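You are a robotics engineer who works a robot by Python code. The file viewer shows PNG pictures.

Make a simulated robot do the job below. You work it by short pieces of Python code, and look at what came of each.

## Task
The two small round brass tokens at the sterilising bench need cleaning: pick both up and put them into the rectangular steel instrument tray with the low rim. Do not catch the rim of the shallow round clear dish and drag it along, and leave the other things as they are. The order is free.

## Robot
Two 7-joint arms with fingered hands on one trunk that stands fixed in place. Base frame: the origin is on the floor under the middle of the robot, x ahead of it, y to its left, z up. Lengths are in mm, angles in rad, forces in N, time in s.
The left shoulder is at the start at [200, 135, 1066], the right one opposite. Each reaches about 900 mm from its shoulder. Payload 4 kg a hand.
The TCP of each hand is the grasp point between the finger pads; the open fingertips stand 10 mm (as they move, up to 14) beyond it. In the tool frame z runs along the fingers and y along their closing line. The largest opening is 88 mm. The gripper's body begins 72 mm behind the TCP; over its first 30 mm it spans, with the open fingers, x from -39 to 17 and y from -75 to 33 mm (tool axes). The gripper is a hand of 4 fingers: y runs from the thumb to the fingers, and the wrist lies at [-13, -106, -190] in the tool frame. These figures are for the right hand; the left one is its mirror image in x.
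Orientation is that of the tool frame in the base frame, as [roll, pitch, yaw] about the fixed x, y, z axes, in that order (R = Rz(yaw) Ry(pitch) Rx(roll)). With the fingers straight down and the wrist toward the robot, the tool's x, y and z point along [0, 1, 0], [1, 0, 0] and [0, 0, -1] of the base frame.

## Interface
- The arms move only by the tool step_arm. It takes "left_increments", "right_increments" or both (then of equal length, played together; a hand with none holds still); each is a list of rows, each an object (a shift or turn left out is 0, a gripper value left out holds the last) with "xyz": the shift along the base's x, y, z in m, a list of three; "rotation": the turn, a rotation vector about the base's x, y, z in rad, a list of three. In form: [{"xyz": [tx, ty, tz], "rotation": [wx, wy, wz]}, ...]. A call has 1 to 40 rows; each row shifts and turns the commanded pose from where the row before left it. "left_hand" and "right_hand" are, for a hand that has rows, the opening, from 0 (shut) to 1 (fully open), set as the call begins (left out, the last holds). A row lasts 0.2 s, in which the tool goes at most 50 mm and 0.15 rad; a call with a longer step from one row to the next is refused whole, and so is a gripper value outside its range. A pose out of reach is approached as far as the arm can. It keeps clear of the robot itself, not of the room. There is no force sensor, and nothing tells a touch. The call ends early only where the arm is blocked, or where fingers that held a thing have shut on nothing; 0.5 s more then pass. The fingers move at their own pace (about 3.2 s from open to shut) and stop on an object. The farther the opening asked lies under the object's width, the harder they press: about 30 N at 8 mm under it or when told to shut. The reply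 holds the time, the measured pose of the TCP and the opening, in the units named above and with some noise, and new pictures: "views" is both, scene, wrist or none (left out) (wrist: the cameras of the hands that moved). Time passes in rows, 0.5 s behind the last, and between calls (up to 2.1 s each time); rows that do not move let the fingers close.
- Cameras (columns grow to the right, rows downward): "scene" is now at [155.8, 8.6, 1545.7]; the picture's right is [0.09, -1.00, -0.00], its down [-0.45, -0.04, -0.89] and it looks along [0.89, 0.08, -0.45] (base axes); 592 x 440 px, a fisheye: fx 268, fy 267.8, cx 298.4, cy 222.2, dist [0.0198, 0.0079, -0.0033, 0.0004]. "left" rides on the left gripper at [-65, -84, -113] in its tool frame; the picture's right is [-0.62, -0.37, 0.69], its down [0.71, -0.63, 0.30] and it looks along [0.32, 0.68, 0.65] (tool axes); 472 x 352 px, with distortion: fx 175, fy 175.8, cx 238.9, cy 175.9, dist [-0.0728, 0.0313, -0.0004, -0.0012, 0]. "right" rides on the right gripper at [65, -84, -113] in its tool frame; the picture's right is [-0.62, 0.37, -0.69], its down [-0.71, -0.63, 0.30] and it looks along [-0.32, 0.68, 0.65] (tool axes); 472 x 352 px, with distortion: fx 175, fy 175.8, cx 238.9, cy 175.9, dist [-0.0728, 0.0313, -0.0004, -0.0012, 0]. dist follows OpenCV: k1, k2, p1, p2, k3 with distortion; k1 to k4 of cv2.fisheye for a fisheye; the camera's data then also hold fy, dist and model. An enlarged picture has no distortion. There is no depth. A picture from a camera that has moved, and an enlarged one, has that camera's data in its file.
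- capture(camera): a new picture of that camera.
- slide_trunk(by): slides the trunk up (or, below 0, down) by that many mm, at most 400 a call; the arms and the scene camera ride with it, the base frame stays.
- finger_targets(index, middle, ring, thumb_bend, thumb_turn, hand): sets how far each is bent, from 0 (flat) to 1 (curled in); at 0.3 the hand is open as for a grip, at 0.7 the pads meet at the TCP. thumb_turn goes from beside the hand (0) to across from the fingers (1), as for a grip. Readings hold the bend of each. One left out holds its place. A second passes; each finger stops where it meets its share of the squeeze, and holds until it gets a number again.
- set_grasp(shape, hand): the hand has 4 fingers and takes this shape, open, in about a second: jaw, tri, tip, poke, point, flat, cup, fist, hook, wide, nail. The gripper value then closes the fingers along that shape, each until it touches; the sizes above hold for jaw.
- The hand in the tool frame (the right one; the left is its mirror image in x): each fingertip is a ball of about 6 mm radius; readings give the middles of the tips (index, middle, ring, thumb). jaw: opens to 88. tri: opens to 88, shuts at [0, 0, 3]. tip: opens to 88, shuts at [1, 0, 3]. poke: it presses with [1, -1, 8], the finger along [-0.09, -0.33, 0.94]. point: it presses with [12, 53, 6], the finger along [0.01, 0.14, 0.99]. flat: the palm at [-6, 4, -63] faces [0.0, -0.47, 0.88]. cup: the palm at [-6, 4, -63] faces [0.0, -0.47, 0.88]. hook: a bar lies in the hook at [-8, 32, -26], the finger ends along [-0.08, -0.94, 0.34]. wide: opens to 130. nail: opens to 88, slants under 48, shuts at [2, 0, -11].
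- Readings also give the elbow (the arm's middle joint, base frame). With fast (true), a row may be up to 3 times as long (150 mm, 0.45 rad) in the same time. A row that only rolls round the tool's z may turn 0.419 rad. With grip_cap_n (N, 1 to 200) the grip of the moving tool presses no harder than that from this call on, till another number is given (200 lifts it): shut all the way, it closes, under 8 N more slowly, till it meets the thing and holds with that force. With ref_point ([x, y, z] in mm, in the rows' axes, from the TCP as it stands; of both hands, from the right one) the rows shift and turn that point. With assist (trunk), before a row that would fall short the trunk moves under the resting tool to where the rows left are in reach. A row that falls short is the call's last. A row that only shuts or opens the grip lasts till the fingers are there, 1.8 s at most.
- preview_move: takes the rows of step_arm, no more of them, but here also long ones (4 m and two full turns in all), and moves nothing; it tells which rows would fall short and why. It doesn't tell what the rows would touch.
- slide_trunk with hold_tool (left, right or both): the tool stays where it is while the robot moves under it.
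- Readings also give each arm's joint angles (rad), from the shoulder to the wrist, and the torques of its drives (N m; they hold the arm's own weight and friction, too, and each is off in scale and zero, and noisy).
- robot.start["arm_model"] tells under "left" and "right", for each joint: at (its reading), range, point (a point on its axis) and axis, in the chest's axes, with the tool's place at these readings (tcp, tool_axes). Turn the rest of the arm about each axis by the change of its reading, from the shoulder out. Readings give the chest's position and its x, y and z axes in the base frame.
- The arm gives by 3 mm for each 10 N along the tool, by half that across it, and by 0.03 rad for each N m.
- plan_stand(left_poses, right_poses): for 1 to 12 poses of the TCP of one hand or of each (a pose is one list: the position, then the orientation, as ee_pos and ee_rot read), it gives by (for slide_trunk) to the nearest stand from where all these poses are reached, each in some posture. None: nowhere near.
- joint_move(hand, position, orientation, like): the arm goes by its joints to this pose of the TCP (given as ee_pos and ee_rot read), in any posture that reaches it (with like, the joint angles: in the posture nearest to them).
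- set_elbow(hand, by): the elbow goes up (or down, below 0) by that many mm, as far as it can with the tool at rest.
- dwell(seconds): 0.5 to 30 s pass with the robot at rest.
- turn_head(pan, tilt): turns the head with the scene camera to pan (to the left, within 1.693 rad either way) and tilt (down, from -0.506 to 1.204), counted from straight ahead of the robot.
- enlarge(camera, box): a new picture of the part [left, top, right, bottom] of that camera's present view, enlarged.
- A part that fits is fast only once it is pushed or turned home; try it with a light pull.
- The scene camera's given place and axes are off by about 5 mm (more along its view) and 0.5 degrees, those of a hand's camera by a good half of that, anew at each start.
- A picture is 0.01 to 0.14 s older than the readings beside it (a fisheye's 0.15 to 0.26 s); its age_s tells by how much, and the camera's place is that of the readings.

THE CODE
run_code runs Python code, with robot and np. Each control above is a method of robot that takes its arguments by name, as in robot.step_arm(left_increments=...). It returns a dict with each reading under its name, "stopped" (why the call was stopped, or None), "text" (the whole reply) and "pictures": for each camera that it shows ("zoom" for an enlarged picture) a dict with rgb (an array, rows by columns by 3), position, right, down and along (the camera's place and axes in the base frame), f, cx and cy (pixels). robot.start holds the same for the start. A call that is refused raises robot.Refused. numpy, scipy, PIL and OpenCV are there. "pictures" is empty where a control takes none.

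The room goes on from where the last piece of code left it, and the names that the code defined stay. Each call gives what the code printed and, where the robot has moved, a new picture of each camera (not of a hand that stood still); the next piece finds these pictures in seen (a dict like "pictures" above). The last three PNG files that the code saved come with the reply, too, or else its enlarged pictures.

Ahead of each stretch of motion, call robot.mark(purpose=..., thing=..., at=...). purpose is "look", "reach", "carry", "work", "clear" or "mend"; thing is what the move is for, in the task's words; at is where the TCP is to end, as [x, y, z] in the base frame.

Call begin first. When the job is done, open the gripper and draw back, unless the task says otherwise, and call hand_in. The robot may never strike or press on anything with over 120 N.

Request:
begin()

```text
The code runs in /workdir/runs/start0.
clock: 0.0
left_ee_pos: [493.3, 199.9, 1125.5]
left_ee_rot: [-3.141, 0.001, 1.571]
left_width: 87.9
left_shape: jaw
left_bend: [0.3, 0.3, 0.3, 0.3, 0.97]
left_fingertips: [[-4.1, 49.0, 2.4], [9.4, 49.5, 2.1], [23.0, 49.5, 0.3], [0.0, -50.8, 0.9]]
left_joint angles: [0.033, -0.417, -0.257, 2.388, 0.15, 0.543, -0.405]
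left_joint torques: [0.32, -0.39, 0.96, -6.22, 0.13, -0.35, 0.1]
left_elbow: [86.7, 140.7, 1412.1]
right_ee_pos: [529.3, -256.0, 1126.1]
right_ee_rot: [-3.14, -0.001, 1.57]
right_width: 87.5
right_shape: jaw
right_bend: [0.3, 0.3, 0.3, 0.3, 0.97]
right_fingertips: [[5.7, 49.3, 1.9], [-9.7, 49.9, 2.7], [-23.0, 50.2, -0.1], [-0.3, -49.9, 0.6]]
right_joint angles: [0.752, -0.229, 0.173, 2.255, 0.644, 0.646, -1.002]
right_joint torques: [-0.38, -3.55, -1.01, -6.41, 0.16, -0.28, 0.08]
right_elbow: [169.9, -97.3, 1425.6]
trunk travel left (down, up): [-521.0, 249.0]
chest position: [202.1, -0.3, 1065.1]
chest axes: [[1.0, -0.0002, -0.0009], [0.0002, 1.0, 0.0], [0.0009, 0.0, 1.0]]
head pan, tilt: [0.091, 0.466]
at 0 s; pictures: scene, right, left
```

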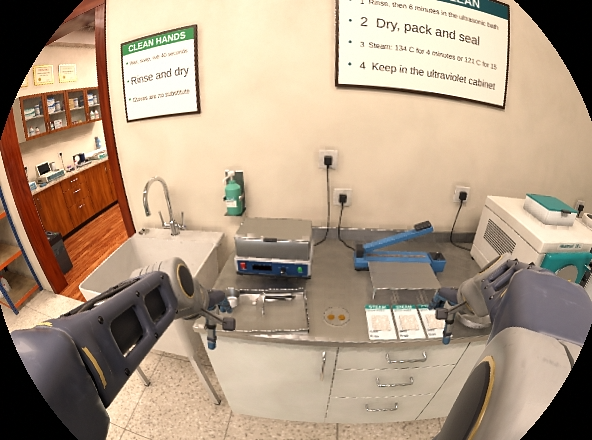

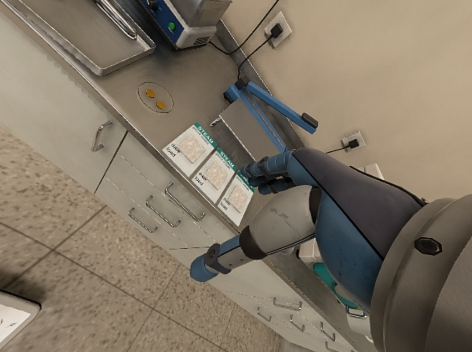

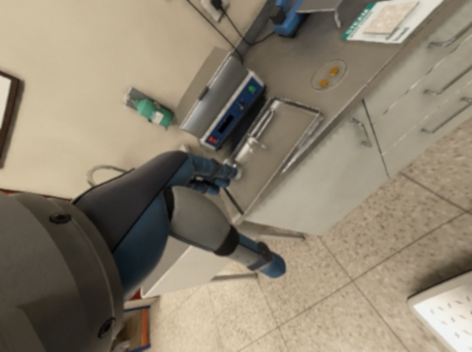

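```python
print(robot.start.keys())
print(robot.start['arm_model'])
from PIL import Image
import cv2
for k,p in robot.start['pictures'].items():
    print(k,{a:b for a,b in p.items() if a!='rgb'})
z1=robot.enlarge(camera='scene',box=[200,250,400,380])
z2=robot.enlarge(camera='scene',box=[310,295,364,337])
z3=robot.enlarge(camera='right',box=[120,70,190,125])
for z in (z1,z2,z3):
    p=z['pictures']['zoom']
    print({a:b for a,b in p.items() if a!='rgb'},p['rgb'].shape)
```

```text
dict_keys(['stopped', 'text', 'clock', 'left_ee_pos', 'left_ee_rot', 'left_width', 'left_shape', 'left_bend', 'left_fingertips', 'left_joint angles', 'left_joint torques', 'left_elbow', 'right_ee_pos', 'right_ee_rot', 'right_width', 'right_shape', 'right_bend', 'right_fingertips', 'right_joint angles', 'right_joint torques', 'right_elbow', 'trunk travel left (down, up)', 'chest position', 'chest axes', 'head pan, tilt', 'pictures', 'arm_model'])
{'left': {'at': [0.03299, -0.41696, -0.25691, 2.38691, 0.1494, 0.54332, -0.40544], 'range': [[-2.16421, 2.16421], [-1.46608, 2.05949], [-2.56563, 2.56563], [0.03491, 2.56563], [-2.86234, 2.86234], [-2.00713, 2.00713], [-3.00197, 3.00197]], 'point': [[-0.8, 135.0, -149.5], [-1.0, 135.0, 0.5], [-44.8, 133.5, 99.3], [-114.7, 140.7, 344.4], [-9.9, 168.8, 337.5], [184.6, 213.1, 251.3], [226.8, 213.1, 195.4]], 'axis': [[-0.0009, 0.0, 1.0], [-0.0329, 0.9995, 0.0], [0.4055, 0.0133, -0.914], [-0.2641, 0.959, -0.1032], [-0.8949, -0.2037, 0.397], [-0.3146, 0.919, -0.2377], [-0.6026, 0.0001, 0.7981]], 'slides': [False, False, False, False, False, False, False], 'tcp': [290.7, 200.4, 61.6], 'tool_axes': [[0.0002, 1.0, 0.0], [1.0, -0.0002, 0.0009], [0.0009, 0.0, -1.0]]}, 'right': {'at': [0.75171, -0.22899, 0.17349, 2.25514, 0.64438, 0.6463, -1.00217], 'range': [[-2.16421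, 2.16421], [-1.46608, 2.05949], [-2.56563, 2.56563], [0.03491, 2.56563], [-2.86234, 2.86234], [-2.00713, 2.00713], [-3.00197, 3.00197]], 'point': [[-0.8, -135.0, -149.5], [-1.0, -135.0, 0.5], [-19.0, -118.3, 105.7], [-30.7, -98.7, 359.7], [59.3, -158.6, 347.7], [220.0, -269.0, 251.7], [262.2, -269.0, 195.8]], 'axis': [[0.0009, 0.0, -1.0], [0.6828, 0.7306, 0.0006], [-0.1667, 0.1549, 0.9738], [0.5498, 0.8344, -0.0387], [0.7395, -0.5078, -0.4418], [0.6728, 0.5383, 0.5075], [0.6023, -0.0002, -0.7982]], 'slides': [False, False, False, False, False, False, False], 'tcp': [326.0, -256.4, 61.9], 'tool_axes': [[0.0003, 1.0, 0.0], [1.0, -0.0003, 0.0007], [0.0007, 0.0, -1.0]]}}
scene {'position': array([ 155.8,    8.6, 1545.7]), 'right': array([ 9.080e-02, -9.959e-01, -1.000e-04]), 'down': array([-0.4482, -0.0408, -0.893 ]), 'along': array([ 0.8893,  0.0811, -0.45  ]), 'f': 268.0, 'cx': 298.4, 'cy': 222.2, 'fy': 267.8, 'dist': array([ 0.0198,  0.0079, -0.0033,  0.0004]), 'model': 'fisheye', 'age_s': 0.182}
right {'position': array([ 443.9, -193. , 1238.8]), 'right': array([ 0.3682, -0.6202,  0.6926]), 'down': array([-0.6303, -0.7142, -0.3044]), 'along': array([ 0.6835, -0.3245, -0.654 ]), 'f': 175.0, 'cx': 238.9, 'cy': 175.9, 'fy': 175.8, 'dist': array([-0.0728,  0.0313, -0.0004, -0.0012,  0.    ]), 'model': 'radial', 'age_s': 0.1}
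left {'position': array([ 409.4,  136.1, 1239.7]), 'right': array([-0.37  , -0.6197, -0.6921]), 'down': array([-0.6289,  0.7154, -0.3043]), 'along': array([ 0.6838,  0.3227, -0.6545]), 'f': 175.0, 'cx': 238.9, 'cy': 175.9, 'fy': 175.8, 'dist': array([-0.0728,  0.0313, -0.0004, -0.0012,  0.    ]), 'model': 'radial', 'age_s': 0.089}
{'position': array([ 155.8,    8.6, 1545.7]), 'right': array([ 9.080e-02, -9.959e-01, -1.000e-04]), 'down': array([-0.4482, -0.0408, -0.893 ]), 'along': array([ 0.8893,  0.0811, -0.45  ]), 'f': 670.7, 'cx': 290.6, 'cy': 26.8, 'age_s': 0.182} (592, 592, 3)
{'position': array([ 155.8,    8.6, 1545.7]), 'right': array([ 9.080e-02, -9.959e-01, -1.000e-04]), 'down': array([-0.4482, -0.0408, -0.893 ]), 'along': array([ 0.8893,  0.0811, -0.45  ]), 'f': 2208.4, 'cx': -45.9, 'cy': -524.1, 'age_s': 0.182} (592, 592, 3)
{'position': array([ 443.9, -193. , 1238.8]), 'right': array([ 0.3682, -0.6202,  0.6926]), 'down': array([-0.6303, -0.7142, -0.3044]), 'along': array([ 0.6835, -0.3245, -0.654 ]), 'f': 1052.4, 'cx': 755.3, 'cy': 658.6, 'age_s': 0.1} (351, 472, 3)
at 0 s; pictures: 002_zoom.png, 003_zoom.png, 004_zoom.png
```

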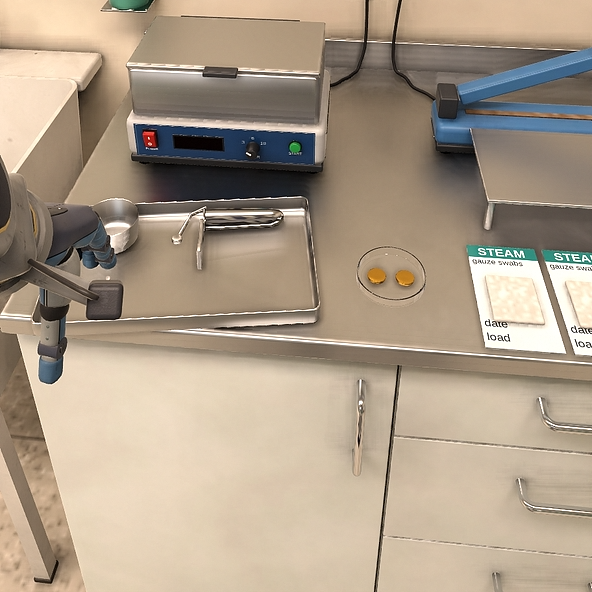

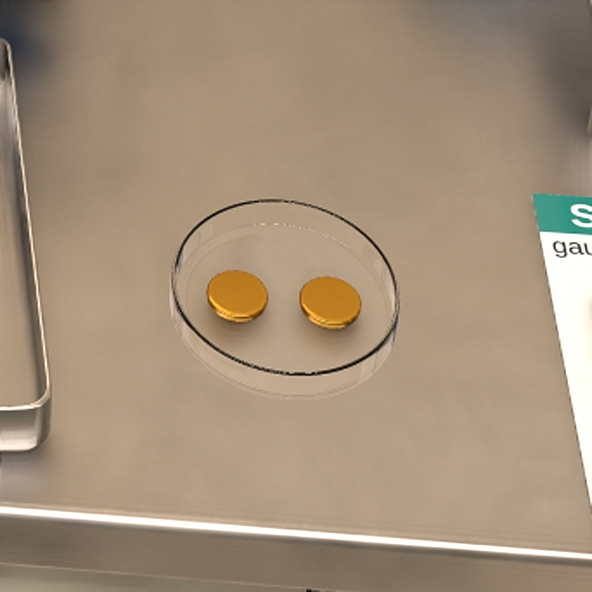

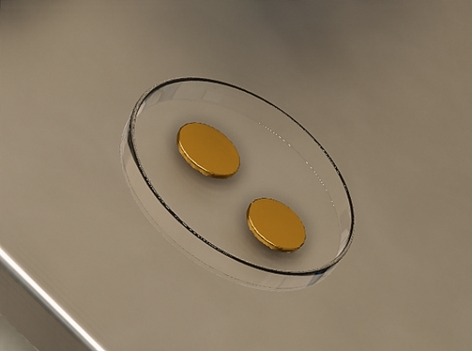

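```python
z4=robot.enlarge(camera='left',box=[297,48,361,100])
P={'s':z2['pictures']['zoom'],'r':z3['pictures']['zoom'],'l':z4['pictures']['zoom']}
def ray(p,u,v):
    if 'dist' in p:
        K=np.array([[p['f'],0,p['cx']],[0,p['fy'],p['cy']],[0,0,1]])
        pt=np.array([[[u,v]]],float)
        if p['model']=='fisheye': q=cv2.fisheye.undistortPoints(pt,K,np.array(p['dist']))[0,0]
        else: q=cv2.undistortPoints(pt,K,np.array(p['dist']))[0,0]
    else: q=[(u-p['cx'])/p['f'],(v-p['cy'])/p['f']]
    d=p['along']+q[0]*p['right']+q[1]*p['down']
    return np.array(p['position']),d/np.linalg.norm(d)
def proj(p,X):
    X=np.atleast_2d(X).astype(float)-p['position']
    c=np.stack([X@p['right'],X@p['down'],X@p['along']],1)
    if 'dist' in p:
        K=np.array([[p['f'],0,p['cx']],[0,p['fy'],p['cy']],[0,0,1]])
        if p['model']=='fisheye': return cv2.fisheye.projectPoints(c[None],np.zeros(3),np.zeros(3),K,np.array(p['dist']))[0][0]
        return cv2.projectPoints(c,np.zeros(3),np.zeros(3),K,np.array(p['dist']))[0][:,0]
    return np.stack([c[:,0]/c[:,2]*p['f']+p['cx'],c[:,1]/c[:,2]*p['f']+p['cy']],1)
def tri(rs):
    A=np.zeros((3,3));b=np.zeros(3)
    for o,d in rs:
        M=np.eye(3)-np.outer(d,d);A+=M;b+=M@o
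    X=np.linalg.solve(A,b)
    return X,[np.round(np.linalg.norm(np.cross(X-o,d)),1) for o,d in rs]
def onz(p,u,v,z):
    o,d=ray(p,u,v);return o+d*(z-o[2])/d[2]
def toks(p,minA=30):
    hsv=cv2.cvtColor(p['rgb'],cv2.COLOR_RGB2HSV)
    m=((hsv[...,1]>150)&(hsv[...,0]>10)&(hsv[...,0]<30)&(hsv[...,2]>90)).astype(np.uint8)
    n,l,s,c=cv2.connectedComponentsWithStats(m)
    return [(c[i].round(1),s[i]) for i in range(1,n) if s[i,4]>minA]
for k in P: print(k,toks(P[k]))
for k in P:
    Image.fromarray(P[k]['rgb']).resize((P[k]['rgb'].shape[1]*2,P[k]['rgb'].shape[0]*2),Image.LANCZOS).save(f'z_{k}.png')
```

```text
s [(array([236.7, 295.8]), array([ 207,  270,   61,   53, 2481], dtype=int32)), (array([329.6, 302.2]), array([ 300,  277,   61,   53, 2487], dtype=int32))]
r [(array([207.9, 149.5]), array([ 177,  122,   63,   54, 2386], dtype=int32)), (array([275.6, 224.2]), array([ 247,  198,   59,   53, 2193], dtype=int32))]
l [(array([268., 154.]), array([ 236,  126,   65,   57, 2449], dtype=int32)), (array([198.2, 233.5]), array([ 168,  206,   60,   55, 2270], dtype=int32))]
at 0 s; pictures: z_s.png, z_r.png, z_l.png
```

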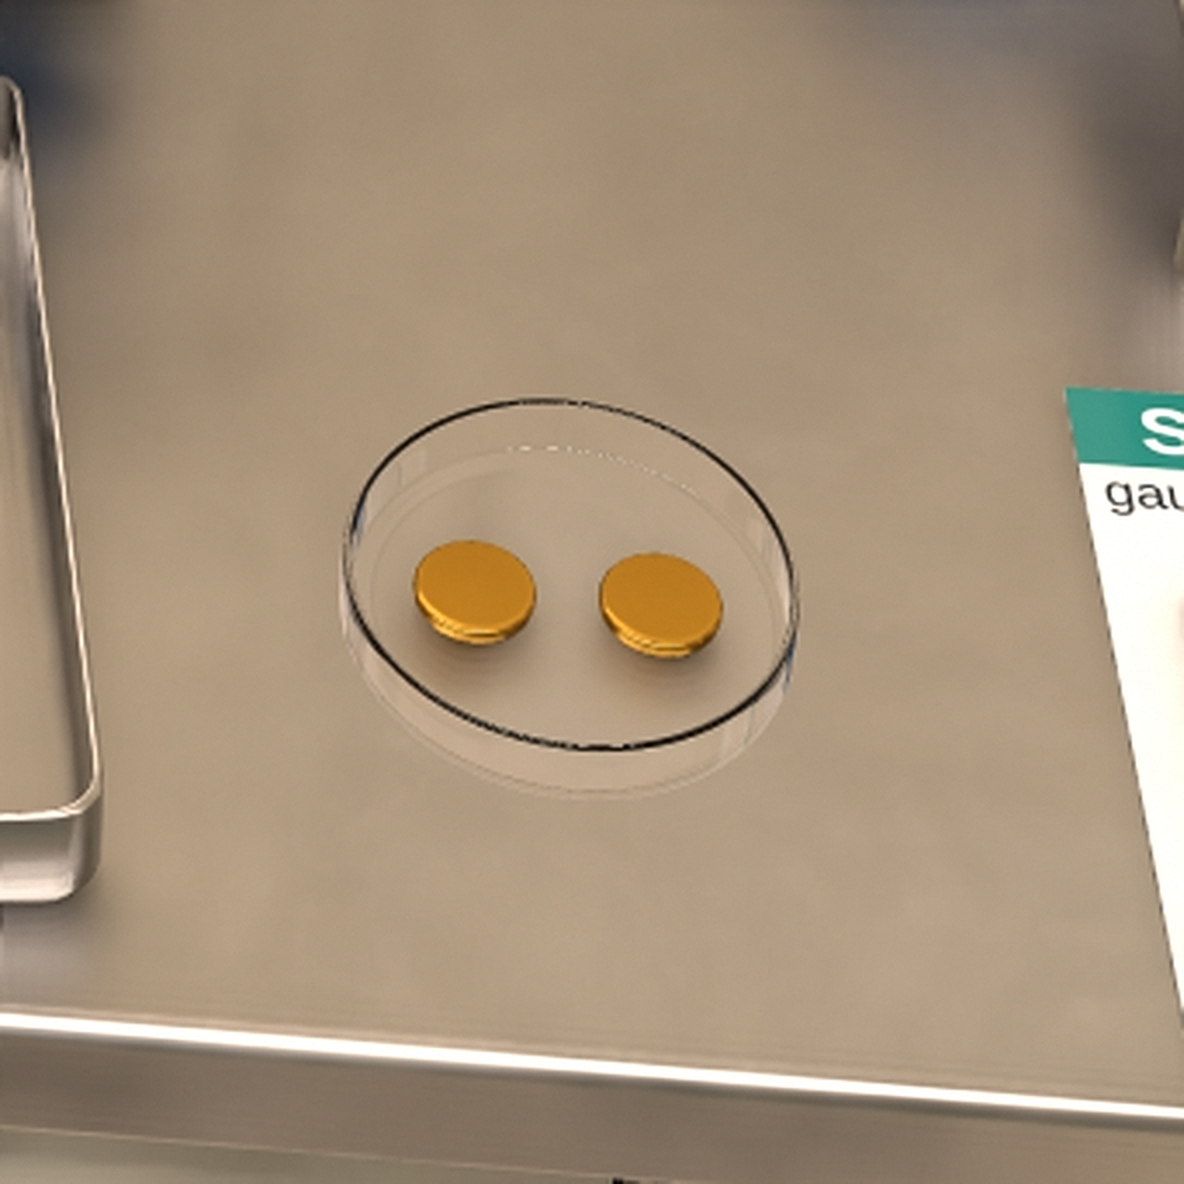

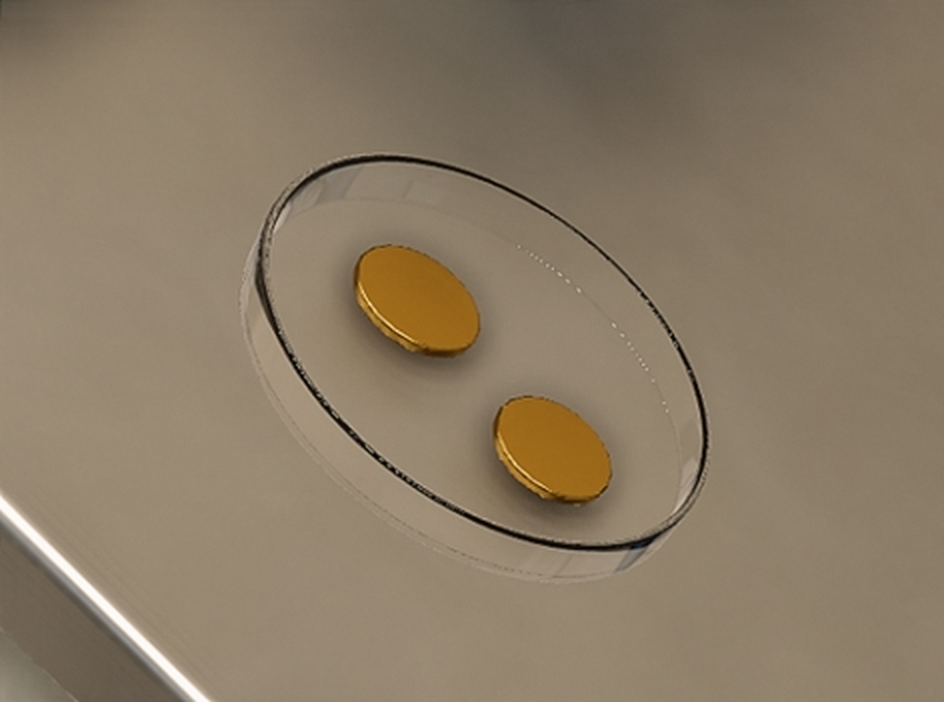

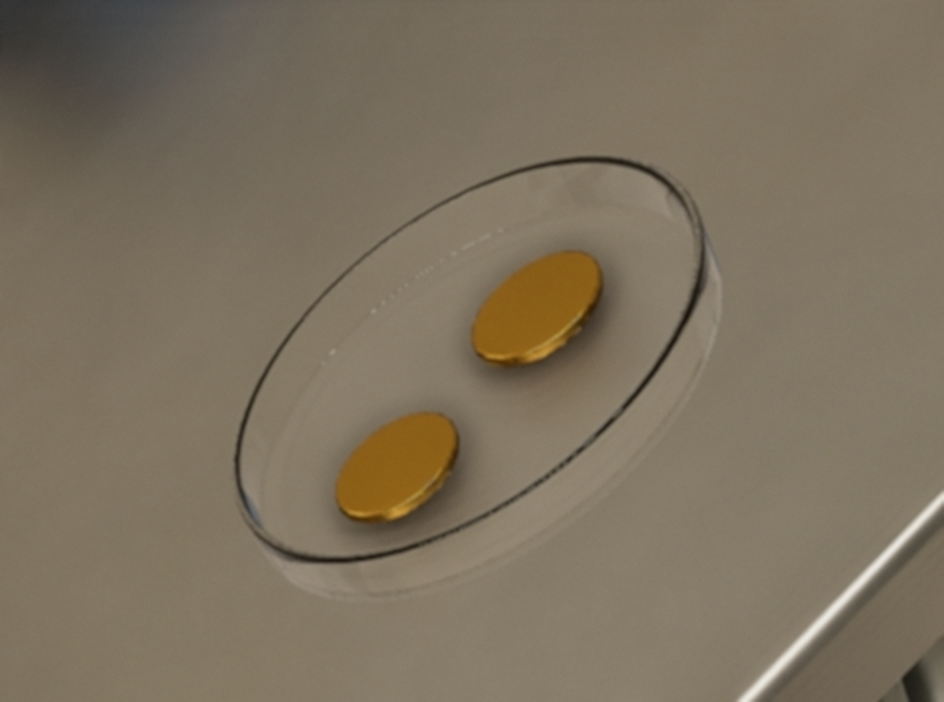

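```python
A={'s':(237,293.5),'r':(209,148),'l':(198,232.5)}
B={'s':(330.3,300),'r':(277,223),'l':(268,152.5)}
for T in (A,B):
    print(tri([ray(P[k],*T[k]) for k in T]), tri([ray(P[k],*T[k]) for k in 'rl']))
from scipy.optimize import least_squares
rim={'s':[(345,560),(365,485),(440,418),(550,400),(660,425),(750,490),(795,590),(770,685),(700,733),(600,748),(480,725),(390,660)],
'r':[(260,260),(290,190),(380,157),(480,178),(580,238),(660,320),(707,430),(680,515),(590,546),(490,523),(380,460),(290,355)],
'l':[(237,460),(265,370),(340,280),(450,200),(590,159),(670,185),(703,260),(670,355),(590,442),(470,520),(340,560),(262,535)]}
for k in rim: rim[k]=(np.array(rim[k])+.5)/2-.5
def circ(pts):
    f=lambda q:np.linalg.norm(pts[:,:2]-q[:2],axis=1)-q[2]
    r=least_squares(f,[*pts[:,:2].mean(0),40]);return r.x.round(1),r.fun.std().round(2)
for z in (850,860,870,880,890,900,910):
    print(z,[circ(np.array([onz(P[k],*uv,z) for uv in rim[k]])) for k in rim])
```

```text
(array([800.6692247 , -41.81979967, 855.10858773]), [np.float64(5.5), np.float64(2.9), np.float64(2.8)]) (array([799.76751295, -39.71663805, 853.21042862]), [np.float64(0.3), np.float64(0.3)])
(array([801.63776677, -78.97137655, 854.13543768]), [np.float64(5.4), np.float64(2.9), np.float64(2.6)]) (array([800.4457617 , -76.96703603, 852.54765376]), [np.float64(0.3), np.float64(0.3)])
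850 [(array([817.9, -65.6,  45.5]), np.float64(0.41)), (array([808.9, -54.9,  46. ]), np.float64(0.36)), (array([811.5, -63.8,  45.6]), np.float64(0.65))]
860 [(array([808.3, -64.6,  44.9]), np.float64(0.41)), (array([799.5, -58.5,  44.8]), np.float64(0.35)), (array([801.2, -58.6,  44.4]), np.float64(0.63))]
870 [(array([798.8, -63.5,  44.2]), np.float64(0.4)), (array([790.2, -62. ,  43.6]), np.float64(0.35)), (array([790.9, -53.5,  43.2]), np.float64(0.61))]
880 [(array([789.3, -62.4,  43.6]), np.float64(0.39)), (array([780.8, -65.6,  42.4]), np.float64(0.34)), (array([780.6, -48.4,  42.1]), np.float64(0.6))]
890 [(array([779.8, -61.4,  42.9]), np.float64(0.39)), (array([771.4, -69.1,  41.3]), np.float64(0.33)), (array([770.3, -43.2,  40.9]), np.float64(0.58))]
900 [(array([770.3, -60.3,  42.3]), np.float64(0.38)), (array([762. , -72.7,  40.1]), np.float64(0.32)), (array([759.9, -38.1,  39.7]), np.float64(0.56))]
910 [(array([760.8, -59.2,  41.6]), np.float64(0.38)), (array([752.6, -76.2,  38.9]), np.float64(0.31)), (array([749.6, -33. ,  38.6]), np.float64(0.55))]
at 0 s; pictures: none, as the robot has not moved
```

```python
t1=robot.enlarge(camera='scene',box=[200,265,320,355])['pictures']['zoom']
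t2=robot.enlarge(camera='right',box=[20,0,170,100])['pictures']['zoom']
t3=robot.enlarge(camera='left',box=[205,85,345,225])['pictures']['zoom']
for k,p in zip('srl',(t1,t2,t3)):
    Image.fromarray(p['rgb']).resize((p['rgb'].shape[1]*2,p['rgb'].shape[0]*2),Image.LANCZOS).save(f't_{k}.png')
    print(p['rgb'].shape)
```

```text
(592, 592, 3)
(351, 472, 3)
(351, 472, 3)
at 0 s; pictures: t_s.png, t_r.png, t_l.png
```

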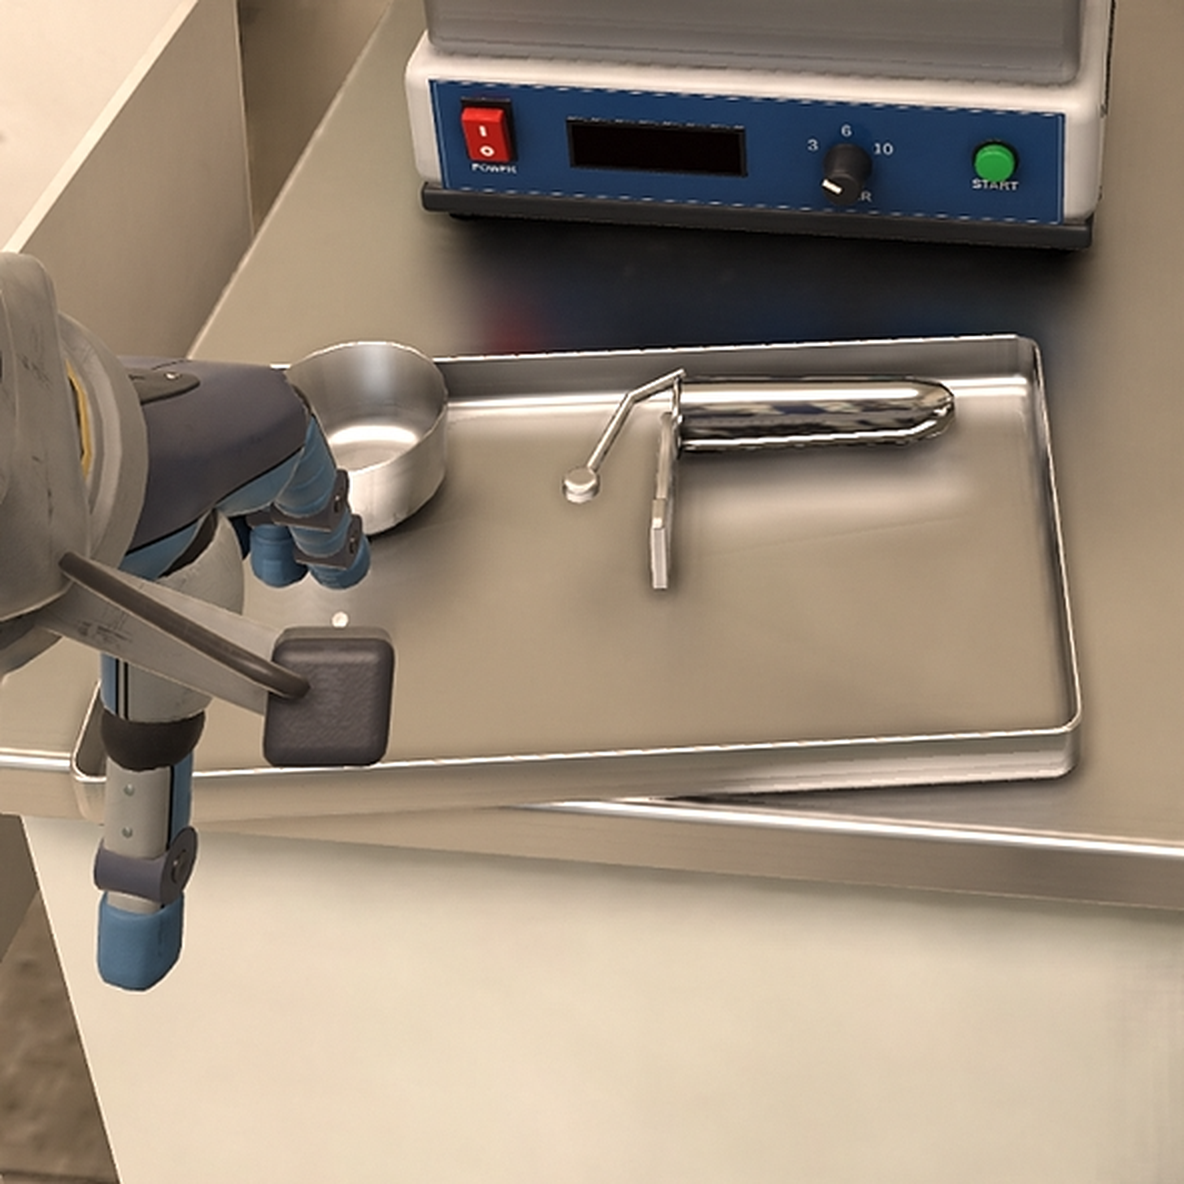

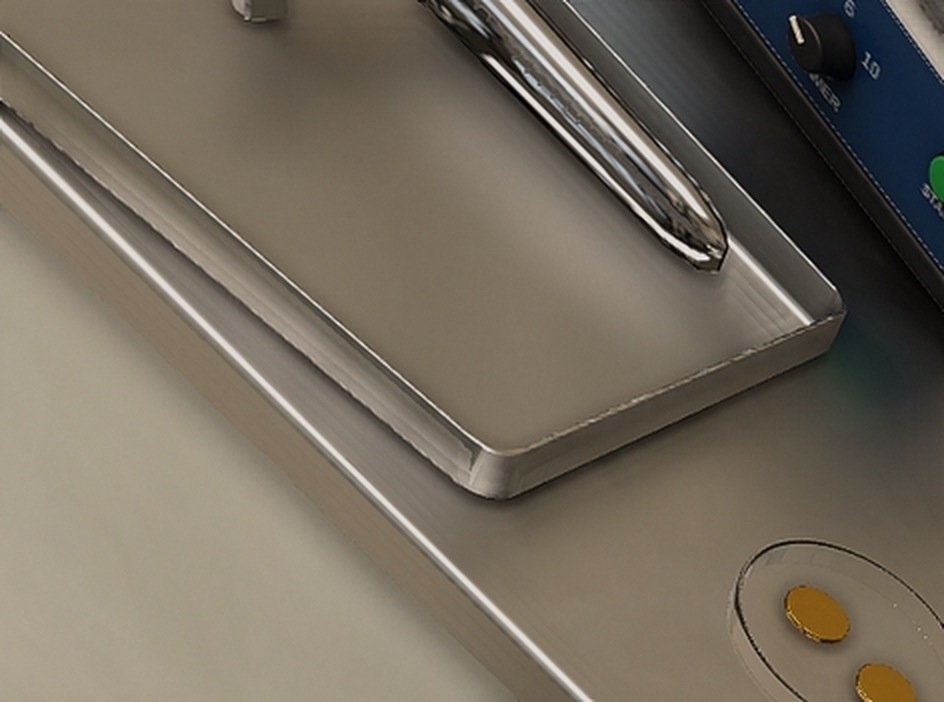

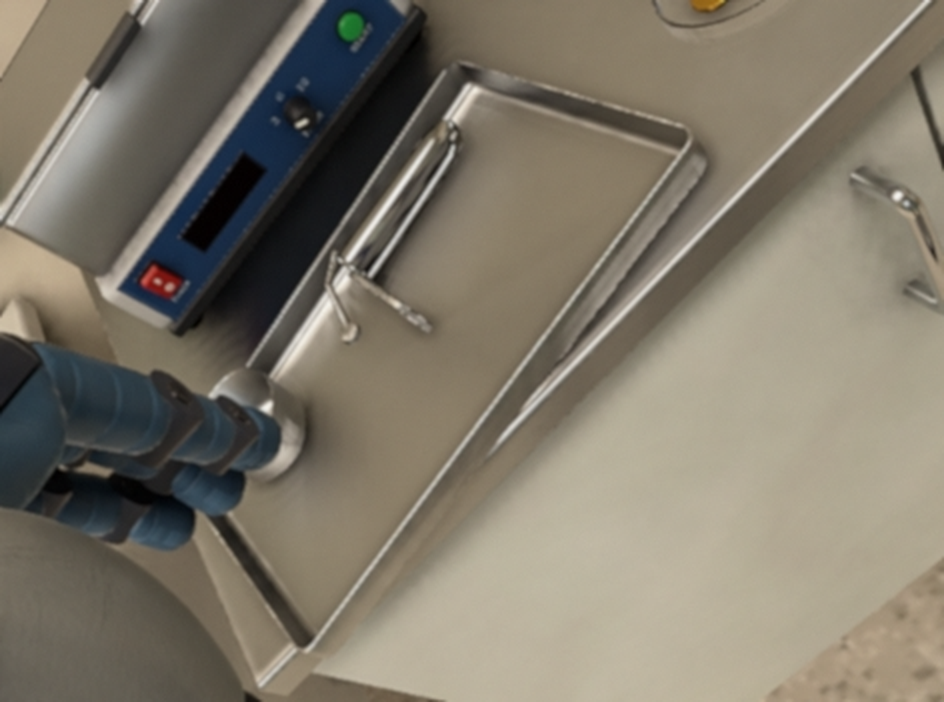

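```python
h=lambda u,v:((u+.5)/2-.5,(v+.5)/2-.5)
print('near right top',tri([ray(t2,*h(500,455)),ray(t3,*h(692,133))]),onz(t1,*h(1074,728),868))
print('far right top',tri([ray(t2,*h(843,308)),ray(t3,*h(457,63))]),onz(t1,*h(1030,338),868))
print('near right bottom',tri([ray(t2,*h(497,498)),ray(t3,*h(708,158))]))
print('near left',onz(t3,*h(260,684),867),onz(t1,*h(77,777),867))
for n,uv in dict(spectip=(950,405),specbase=(680,415),handle=(658,575),pot=(365,400)).items(): print(n,onz(t1,*h(*uv),860))
print('edge',onz(t3,*h(936,2),846),onz(t3,*h(520,415),846),onz(t2,*h(3,122),846),onz(t2,*h(587,698),846))
# dish bottom outer edge
bot={'s':[(380,705),(450,760),(520,788),(600,798),(700,780),(760,735)],'r':[(255,370),(300,437),(380,510),(470,565),(560,582),(630,570)],'l':[(290,583),(350,601),(440,587),(540,535),(630,465),(690,390)]}
for z in (842,844,846,848,850):
    print(z,[circ(np.array([onz(P[k],*h(*uv),z) for uv in bot[k]])) for k in bot])
    print('   ',[np.round(np.mean([np.linalg.norm(onz(P[k],*h(*uv),z)[:2]-c) for uv in bot[k]]),1) for k,c in zip('srl',[(808.3,-64.6),(799.5,-58.5),(801.2,-58.6)])])
# token top outline
tp={'r':[(358,262),(385,244),(430,257),(465,290),(480,325),(470,345)],'s':[(413,585),(430,553),(470,540),(510,554),(535,590)]}
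for k in tp: print(k,circ(np.array([onz(P[k],*h(*uv),853) for uv in tp[k]])))
o=[np.pi,0,np.pi/2]
print(robot.plan_stand(right_poses=[[800,-77,845]+o,[800,-40,845]+o,[800,-40,920]+o,[800,90,845]+o,[800,90,920]+o])['text'])
print(robot.plan_stand(left_poses=[[800,-77,845]+o,[800,-40,845]+o,[800,-40,920]+o,[800,90,845]+o,[800,90,920]+o])['text'])
```

```text
near right top (array([724.31580906,  33.1856987 , 872.57113526]), [np.float64(1.2), np.float64(1.2)]) [734.09370872  27.99243668 868.        ]
far right top (array([916.92203682,  62.22873979, 872.74342615]), [np.float64(0.3), np.float64(0.3)]) [933.93693449  57.75487454 868.        ]
near right bottom (array([726.36304467,  33.42643177, 849.58840766]), [np.float64(0.1), np.float64(0.1)])
near left [685.62480721 415.26839879 867.        ] [683.59163347 367.43316059 867.        ]
spectip [898.99480755  88.56323253 860.        ]
specbase [882.98971301 199.3209964  860.        ]
handle [797.12364418 190.03480322 860.        ]
pot [879.79985036 332.1139463  860.        ]
edge [694.76593132 -69.12409491 846.        ] [701.34278509 192.5640725  846.        ] [696.85759626 164.76390394 846.        ] [696.69616768 -34.10133777 846.        ]
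842 [(array([814.2, -65.2,  46.5]), np.float64(0.19)), (array([806.2, -56.3,  47.5]), np.float64(0.47)), (array([808.7, -62. ,  47. ]), np.float64(0.35))]
    [np.float64(41.8), np.float64(42.2), np.float64(41.0)]
844 [(array([812.3, -65. ,  46.4]), np.float64(0.19)), (array([804.4, -57. ,  47.2]), np.float64(0.47)), (array([806.7, -61. ,  46.8]), np.float64(0.34))]
    [np.float64(43.1), np.float64(43.4), np.float64(42.4)]
846 [(array([810.5, -64.8,  46.2]), np.float64(0.19)), (array([802.5, -57.7,  47. ]), np.float64(0.46)), (array([804.7, -60. ,  46.6]), np.float64(0.34))]
    [np.float64(44.5), np.float64(44.6), np.float64(43.8)]
848 [(array([808.6, -64.6,  46.1]), np.float64(0.19)), (array([800.7, -58.4,  46.7]), np.float64(0.46)), (array([802.7, -59.1,  46.3]), np.float64(0.34))]
    [np.float64(45.9), np.float64(45.9), np.float64(45.2)]
850 [(array([806.7, -64.3,  46. ]), np.float64(0.19)), (array([798.9, -59.1,  46.5]), np.float64(0.46)), (array([800.7, -58.1,  46.1]), np.float64(0.34))]
    [np.float64(47.3), np.float64(47.2), np.float64(46.7)]
r (array([799.2, -40.1,  12.3]), np.float64(0.2))
s (array([808. , -46. ,  12.2]), np.float64(0.16))
by: 0.0
by: 0.0
at 0 s; pictures: scene
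```

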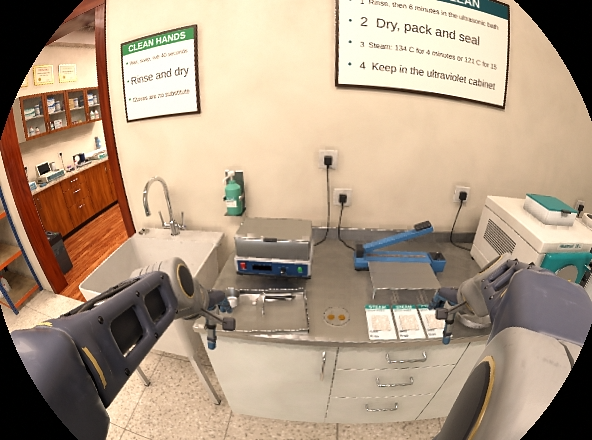

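```python
from scipy.spatial.transform import Rotation as Rot
def rows_path(pts,step=40,rot=None,ease=True):
    pts=np.array(pts,float)
    seg=np.linalg.norm(np.diff(pts,axis=0),axis=1);s=np.r_[0,np.cumsum(seg)]
    L=s[-1]
    n=max(1,int(np.ceil(L/step*(1.5 if ease else 1))))
    t=np.linspace(0,1,n+1)
    if ease: t=3*t**2-2*t**3
    Q=np.stack([np.interp(t*L,s,pts[:,i]) for i in range(3)],1)
    rows=[{'xyz':(d/1000).tolist()} for d in np.diff(Q,axis=0)]
    if rot is not None:
        for r,dt in zip(rows,np.diff(t)): r['rotation']=(np.array(rot)*dt).tolist()
    return rows
def bez(*c,n=60):
    c=np.array(c,float);out=[]
    for t in np.linspace(0,1,n):
        q=c
        while len(q)>1:q=q[:-1]*(1-t)+q[1:]*t
        out.append(q[0])
    return np.array(out)
p0=np.array(robot.start['right_ee_pos'])
way=[p0,[800,-42,910],[800,-42,850],[800,-42,910],[790,125,910],[790,125,850],[790,125,910],[800,-79,910],[800,-79,850]]
r=robot.preview_move(right_increments=[{'xyz':(d/1000).tolist()} for d in np.diff(np.array(way,float),axis=0)])
print(r['text'])
```

```text
every row is in reach
right fingertips at the last pose, as now bent (base frame): [[847.0, -74.0, 849.0], [848.0, -88.0, 848.0], [848.0, -102.0, 851.0], [748.0, -79.0, 850.0]]
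at 0 s; pictures: scene
```

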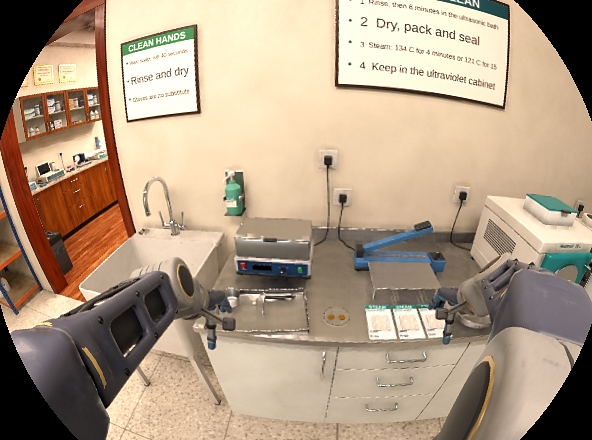

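```python
def show(r):
    print('stopped',r['stopped'],'t',r['clock'])
    for k in r:
        if k.startswith('right_') or k.startswith('chest p'): print(' ',k,r[k])
    R=Rot.from_euler('xyz',r['right_ee_rot']).as_matrix()
    print('  tips base',(np.array(r['right_fingertips'])@R.T+r['right_ee_pos']).round(1).tolist())
robot.mark(purpose='reach',thing='first brass token',at=[800,-42,848])
r=robot.set_grasp(shape='nail',hand='right');show(r)
cmd=np.array([800,-42,900.])
r=robot.step_arm(right_increments=rows_path(bez(p0,[700,-120,1085],[800,-42,1010],cmd),step=45),right_hand=35/88,views='both');show(r)
zz=robot.enlarge(camera='right',box=[160,130,320,290])['pictures']['zoom']
```

```text
stopped None t 0.9
  right_ee_pos [529.4, -256.0, 1126.4]
  right_ee_rot [-3.14, -0.001, 1.57]
  right_width 88.1
  right_shape nail
  right_bend [0.31, 0.9, 0.93, 0.33, 0.97]
  right_fingertips [[1.3, 49.5, 2.4], [-6.5, -3.2, -35.1], [-20.8, -6.7, -44.6], [-0.3, -49.9, 0.6]]
  right_joint angles [0.752, -0.229, 0.175, 2.253, 0.642, 0.648, -1.0]
  right_joint torques [-0.42, -3.76, -1.22, -6.5, 0.14, -0.27, 0.1]
  right_elbow [169.9, -97.3, 1425.6]
  chest position [202.1, -0.3, 1065.1]
  tips base [[578.9, -254.7, 1123.9], [526.3, -262.5, 1161.5], [522.8, -276.8, 1171.0], [479.5, -256.3, 1125.9]]
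stopped None t 4.9
  right_ee_pos [798.8, -42.8, 901.0]
  right_ee_rot [-3.14, -0.001, 1.57]
  right_width 34.7
  right_shape nail
  right_bend [0.62, 0.93, 0.95, 0.43, 1.0]
  right_fingertips [[1.0, 23.9, -9.9], [-6.3, -3.3, -38.9], [-21.2, -5.6, -46.6], [0.9, -24.2, -11.3]]
  right_joint angles [-0.236, 0.719, -0.105, 1.728, -0.574, 0.072, 0.74]
  right_joint torques [-0.75, -16.5, -1.47, -4.97, -0.1, -0.4, 0.06]
  right_elbow [458.4, -77.8, 1313.7]
  chest position [202.5, -0.2, 1065.0]
  tips base [[822.7, -41.8, 910.9], [795.6, -49.1, 939.9], [793.3, -64.0, 947.6], [774.6, -41.9, 912.3]]
at 5 s; pictures: scene, right, 016_zoom.png
```

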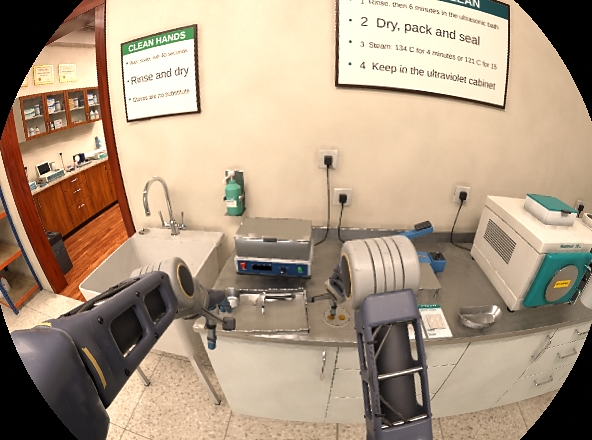

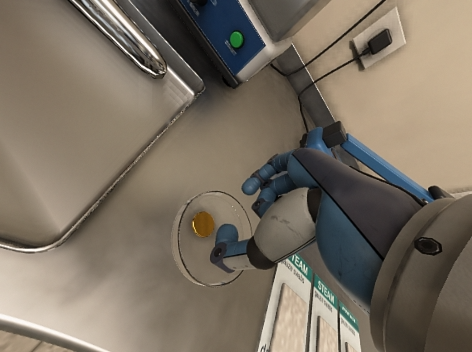

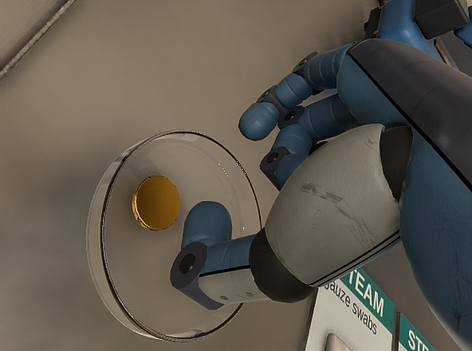

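```python
r1=r
za=robot.enlarge(camera='right',box=[165,165,285,290])['pictures']['zoom']
lc=robot.capture(camera='left')['pictures']['left']
u,v=proj(lc,[798,-42,900])[0];print(u,v)
zl=robot.enlarge(camera='left',box=[int(u-38),int(v-29),int(u+38),int(v+29)])['pictures']['zoom']
zb=robot.enlarge(camera='right',box=[175,205,255,275])['pictures']['zoom']
def tipsb(r):
    R=Rot.from_euler('xyz',r['right_ee_rot']).as_matrix()
    return np.array(r['right_fingertips'])@R.T+r['right_ee_pos']
def sv(p,name,pts=None,s=2):
    im=np.array(Image.fromarray(p['rgb']).resize((p['rgb'].shape[1]*s,p['rgb'].shape[0]*s),Image.LANCZOS))
    if pts is not None:
        for u,v in proj(p,pts):
            cv2.circle(im,(int(round((u+.5)*s-.5)),int(round((v+.5)*s-.5))),2,(255,0,0),-1)
    Image.fromarray(im).save(name)
T=tipsb(r1)
pts=np.vstack([T[[0,3]],[[799.8,-39.7,853]]])
sv(za,'a.png',pts,3);sv(zl,'b.png',pts,3);sv(zb,'c.png',pts,3)
```

```text
317.93355178886424 69.91407883665795
at 5 s; pictures: a.png, b.png, c.png
```

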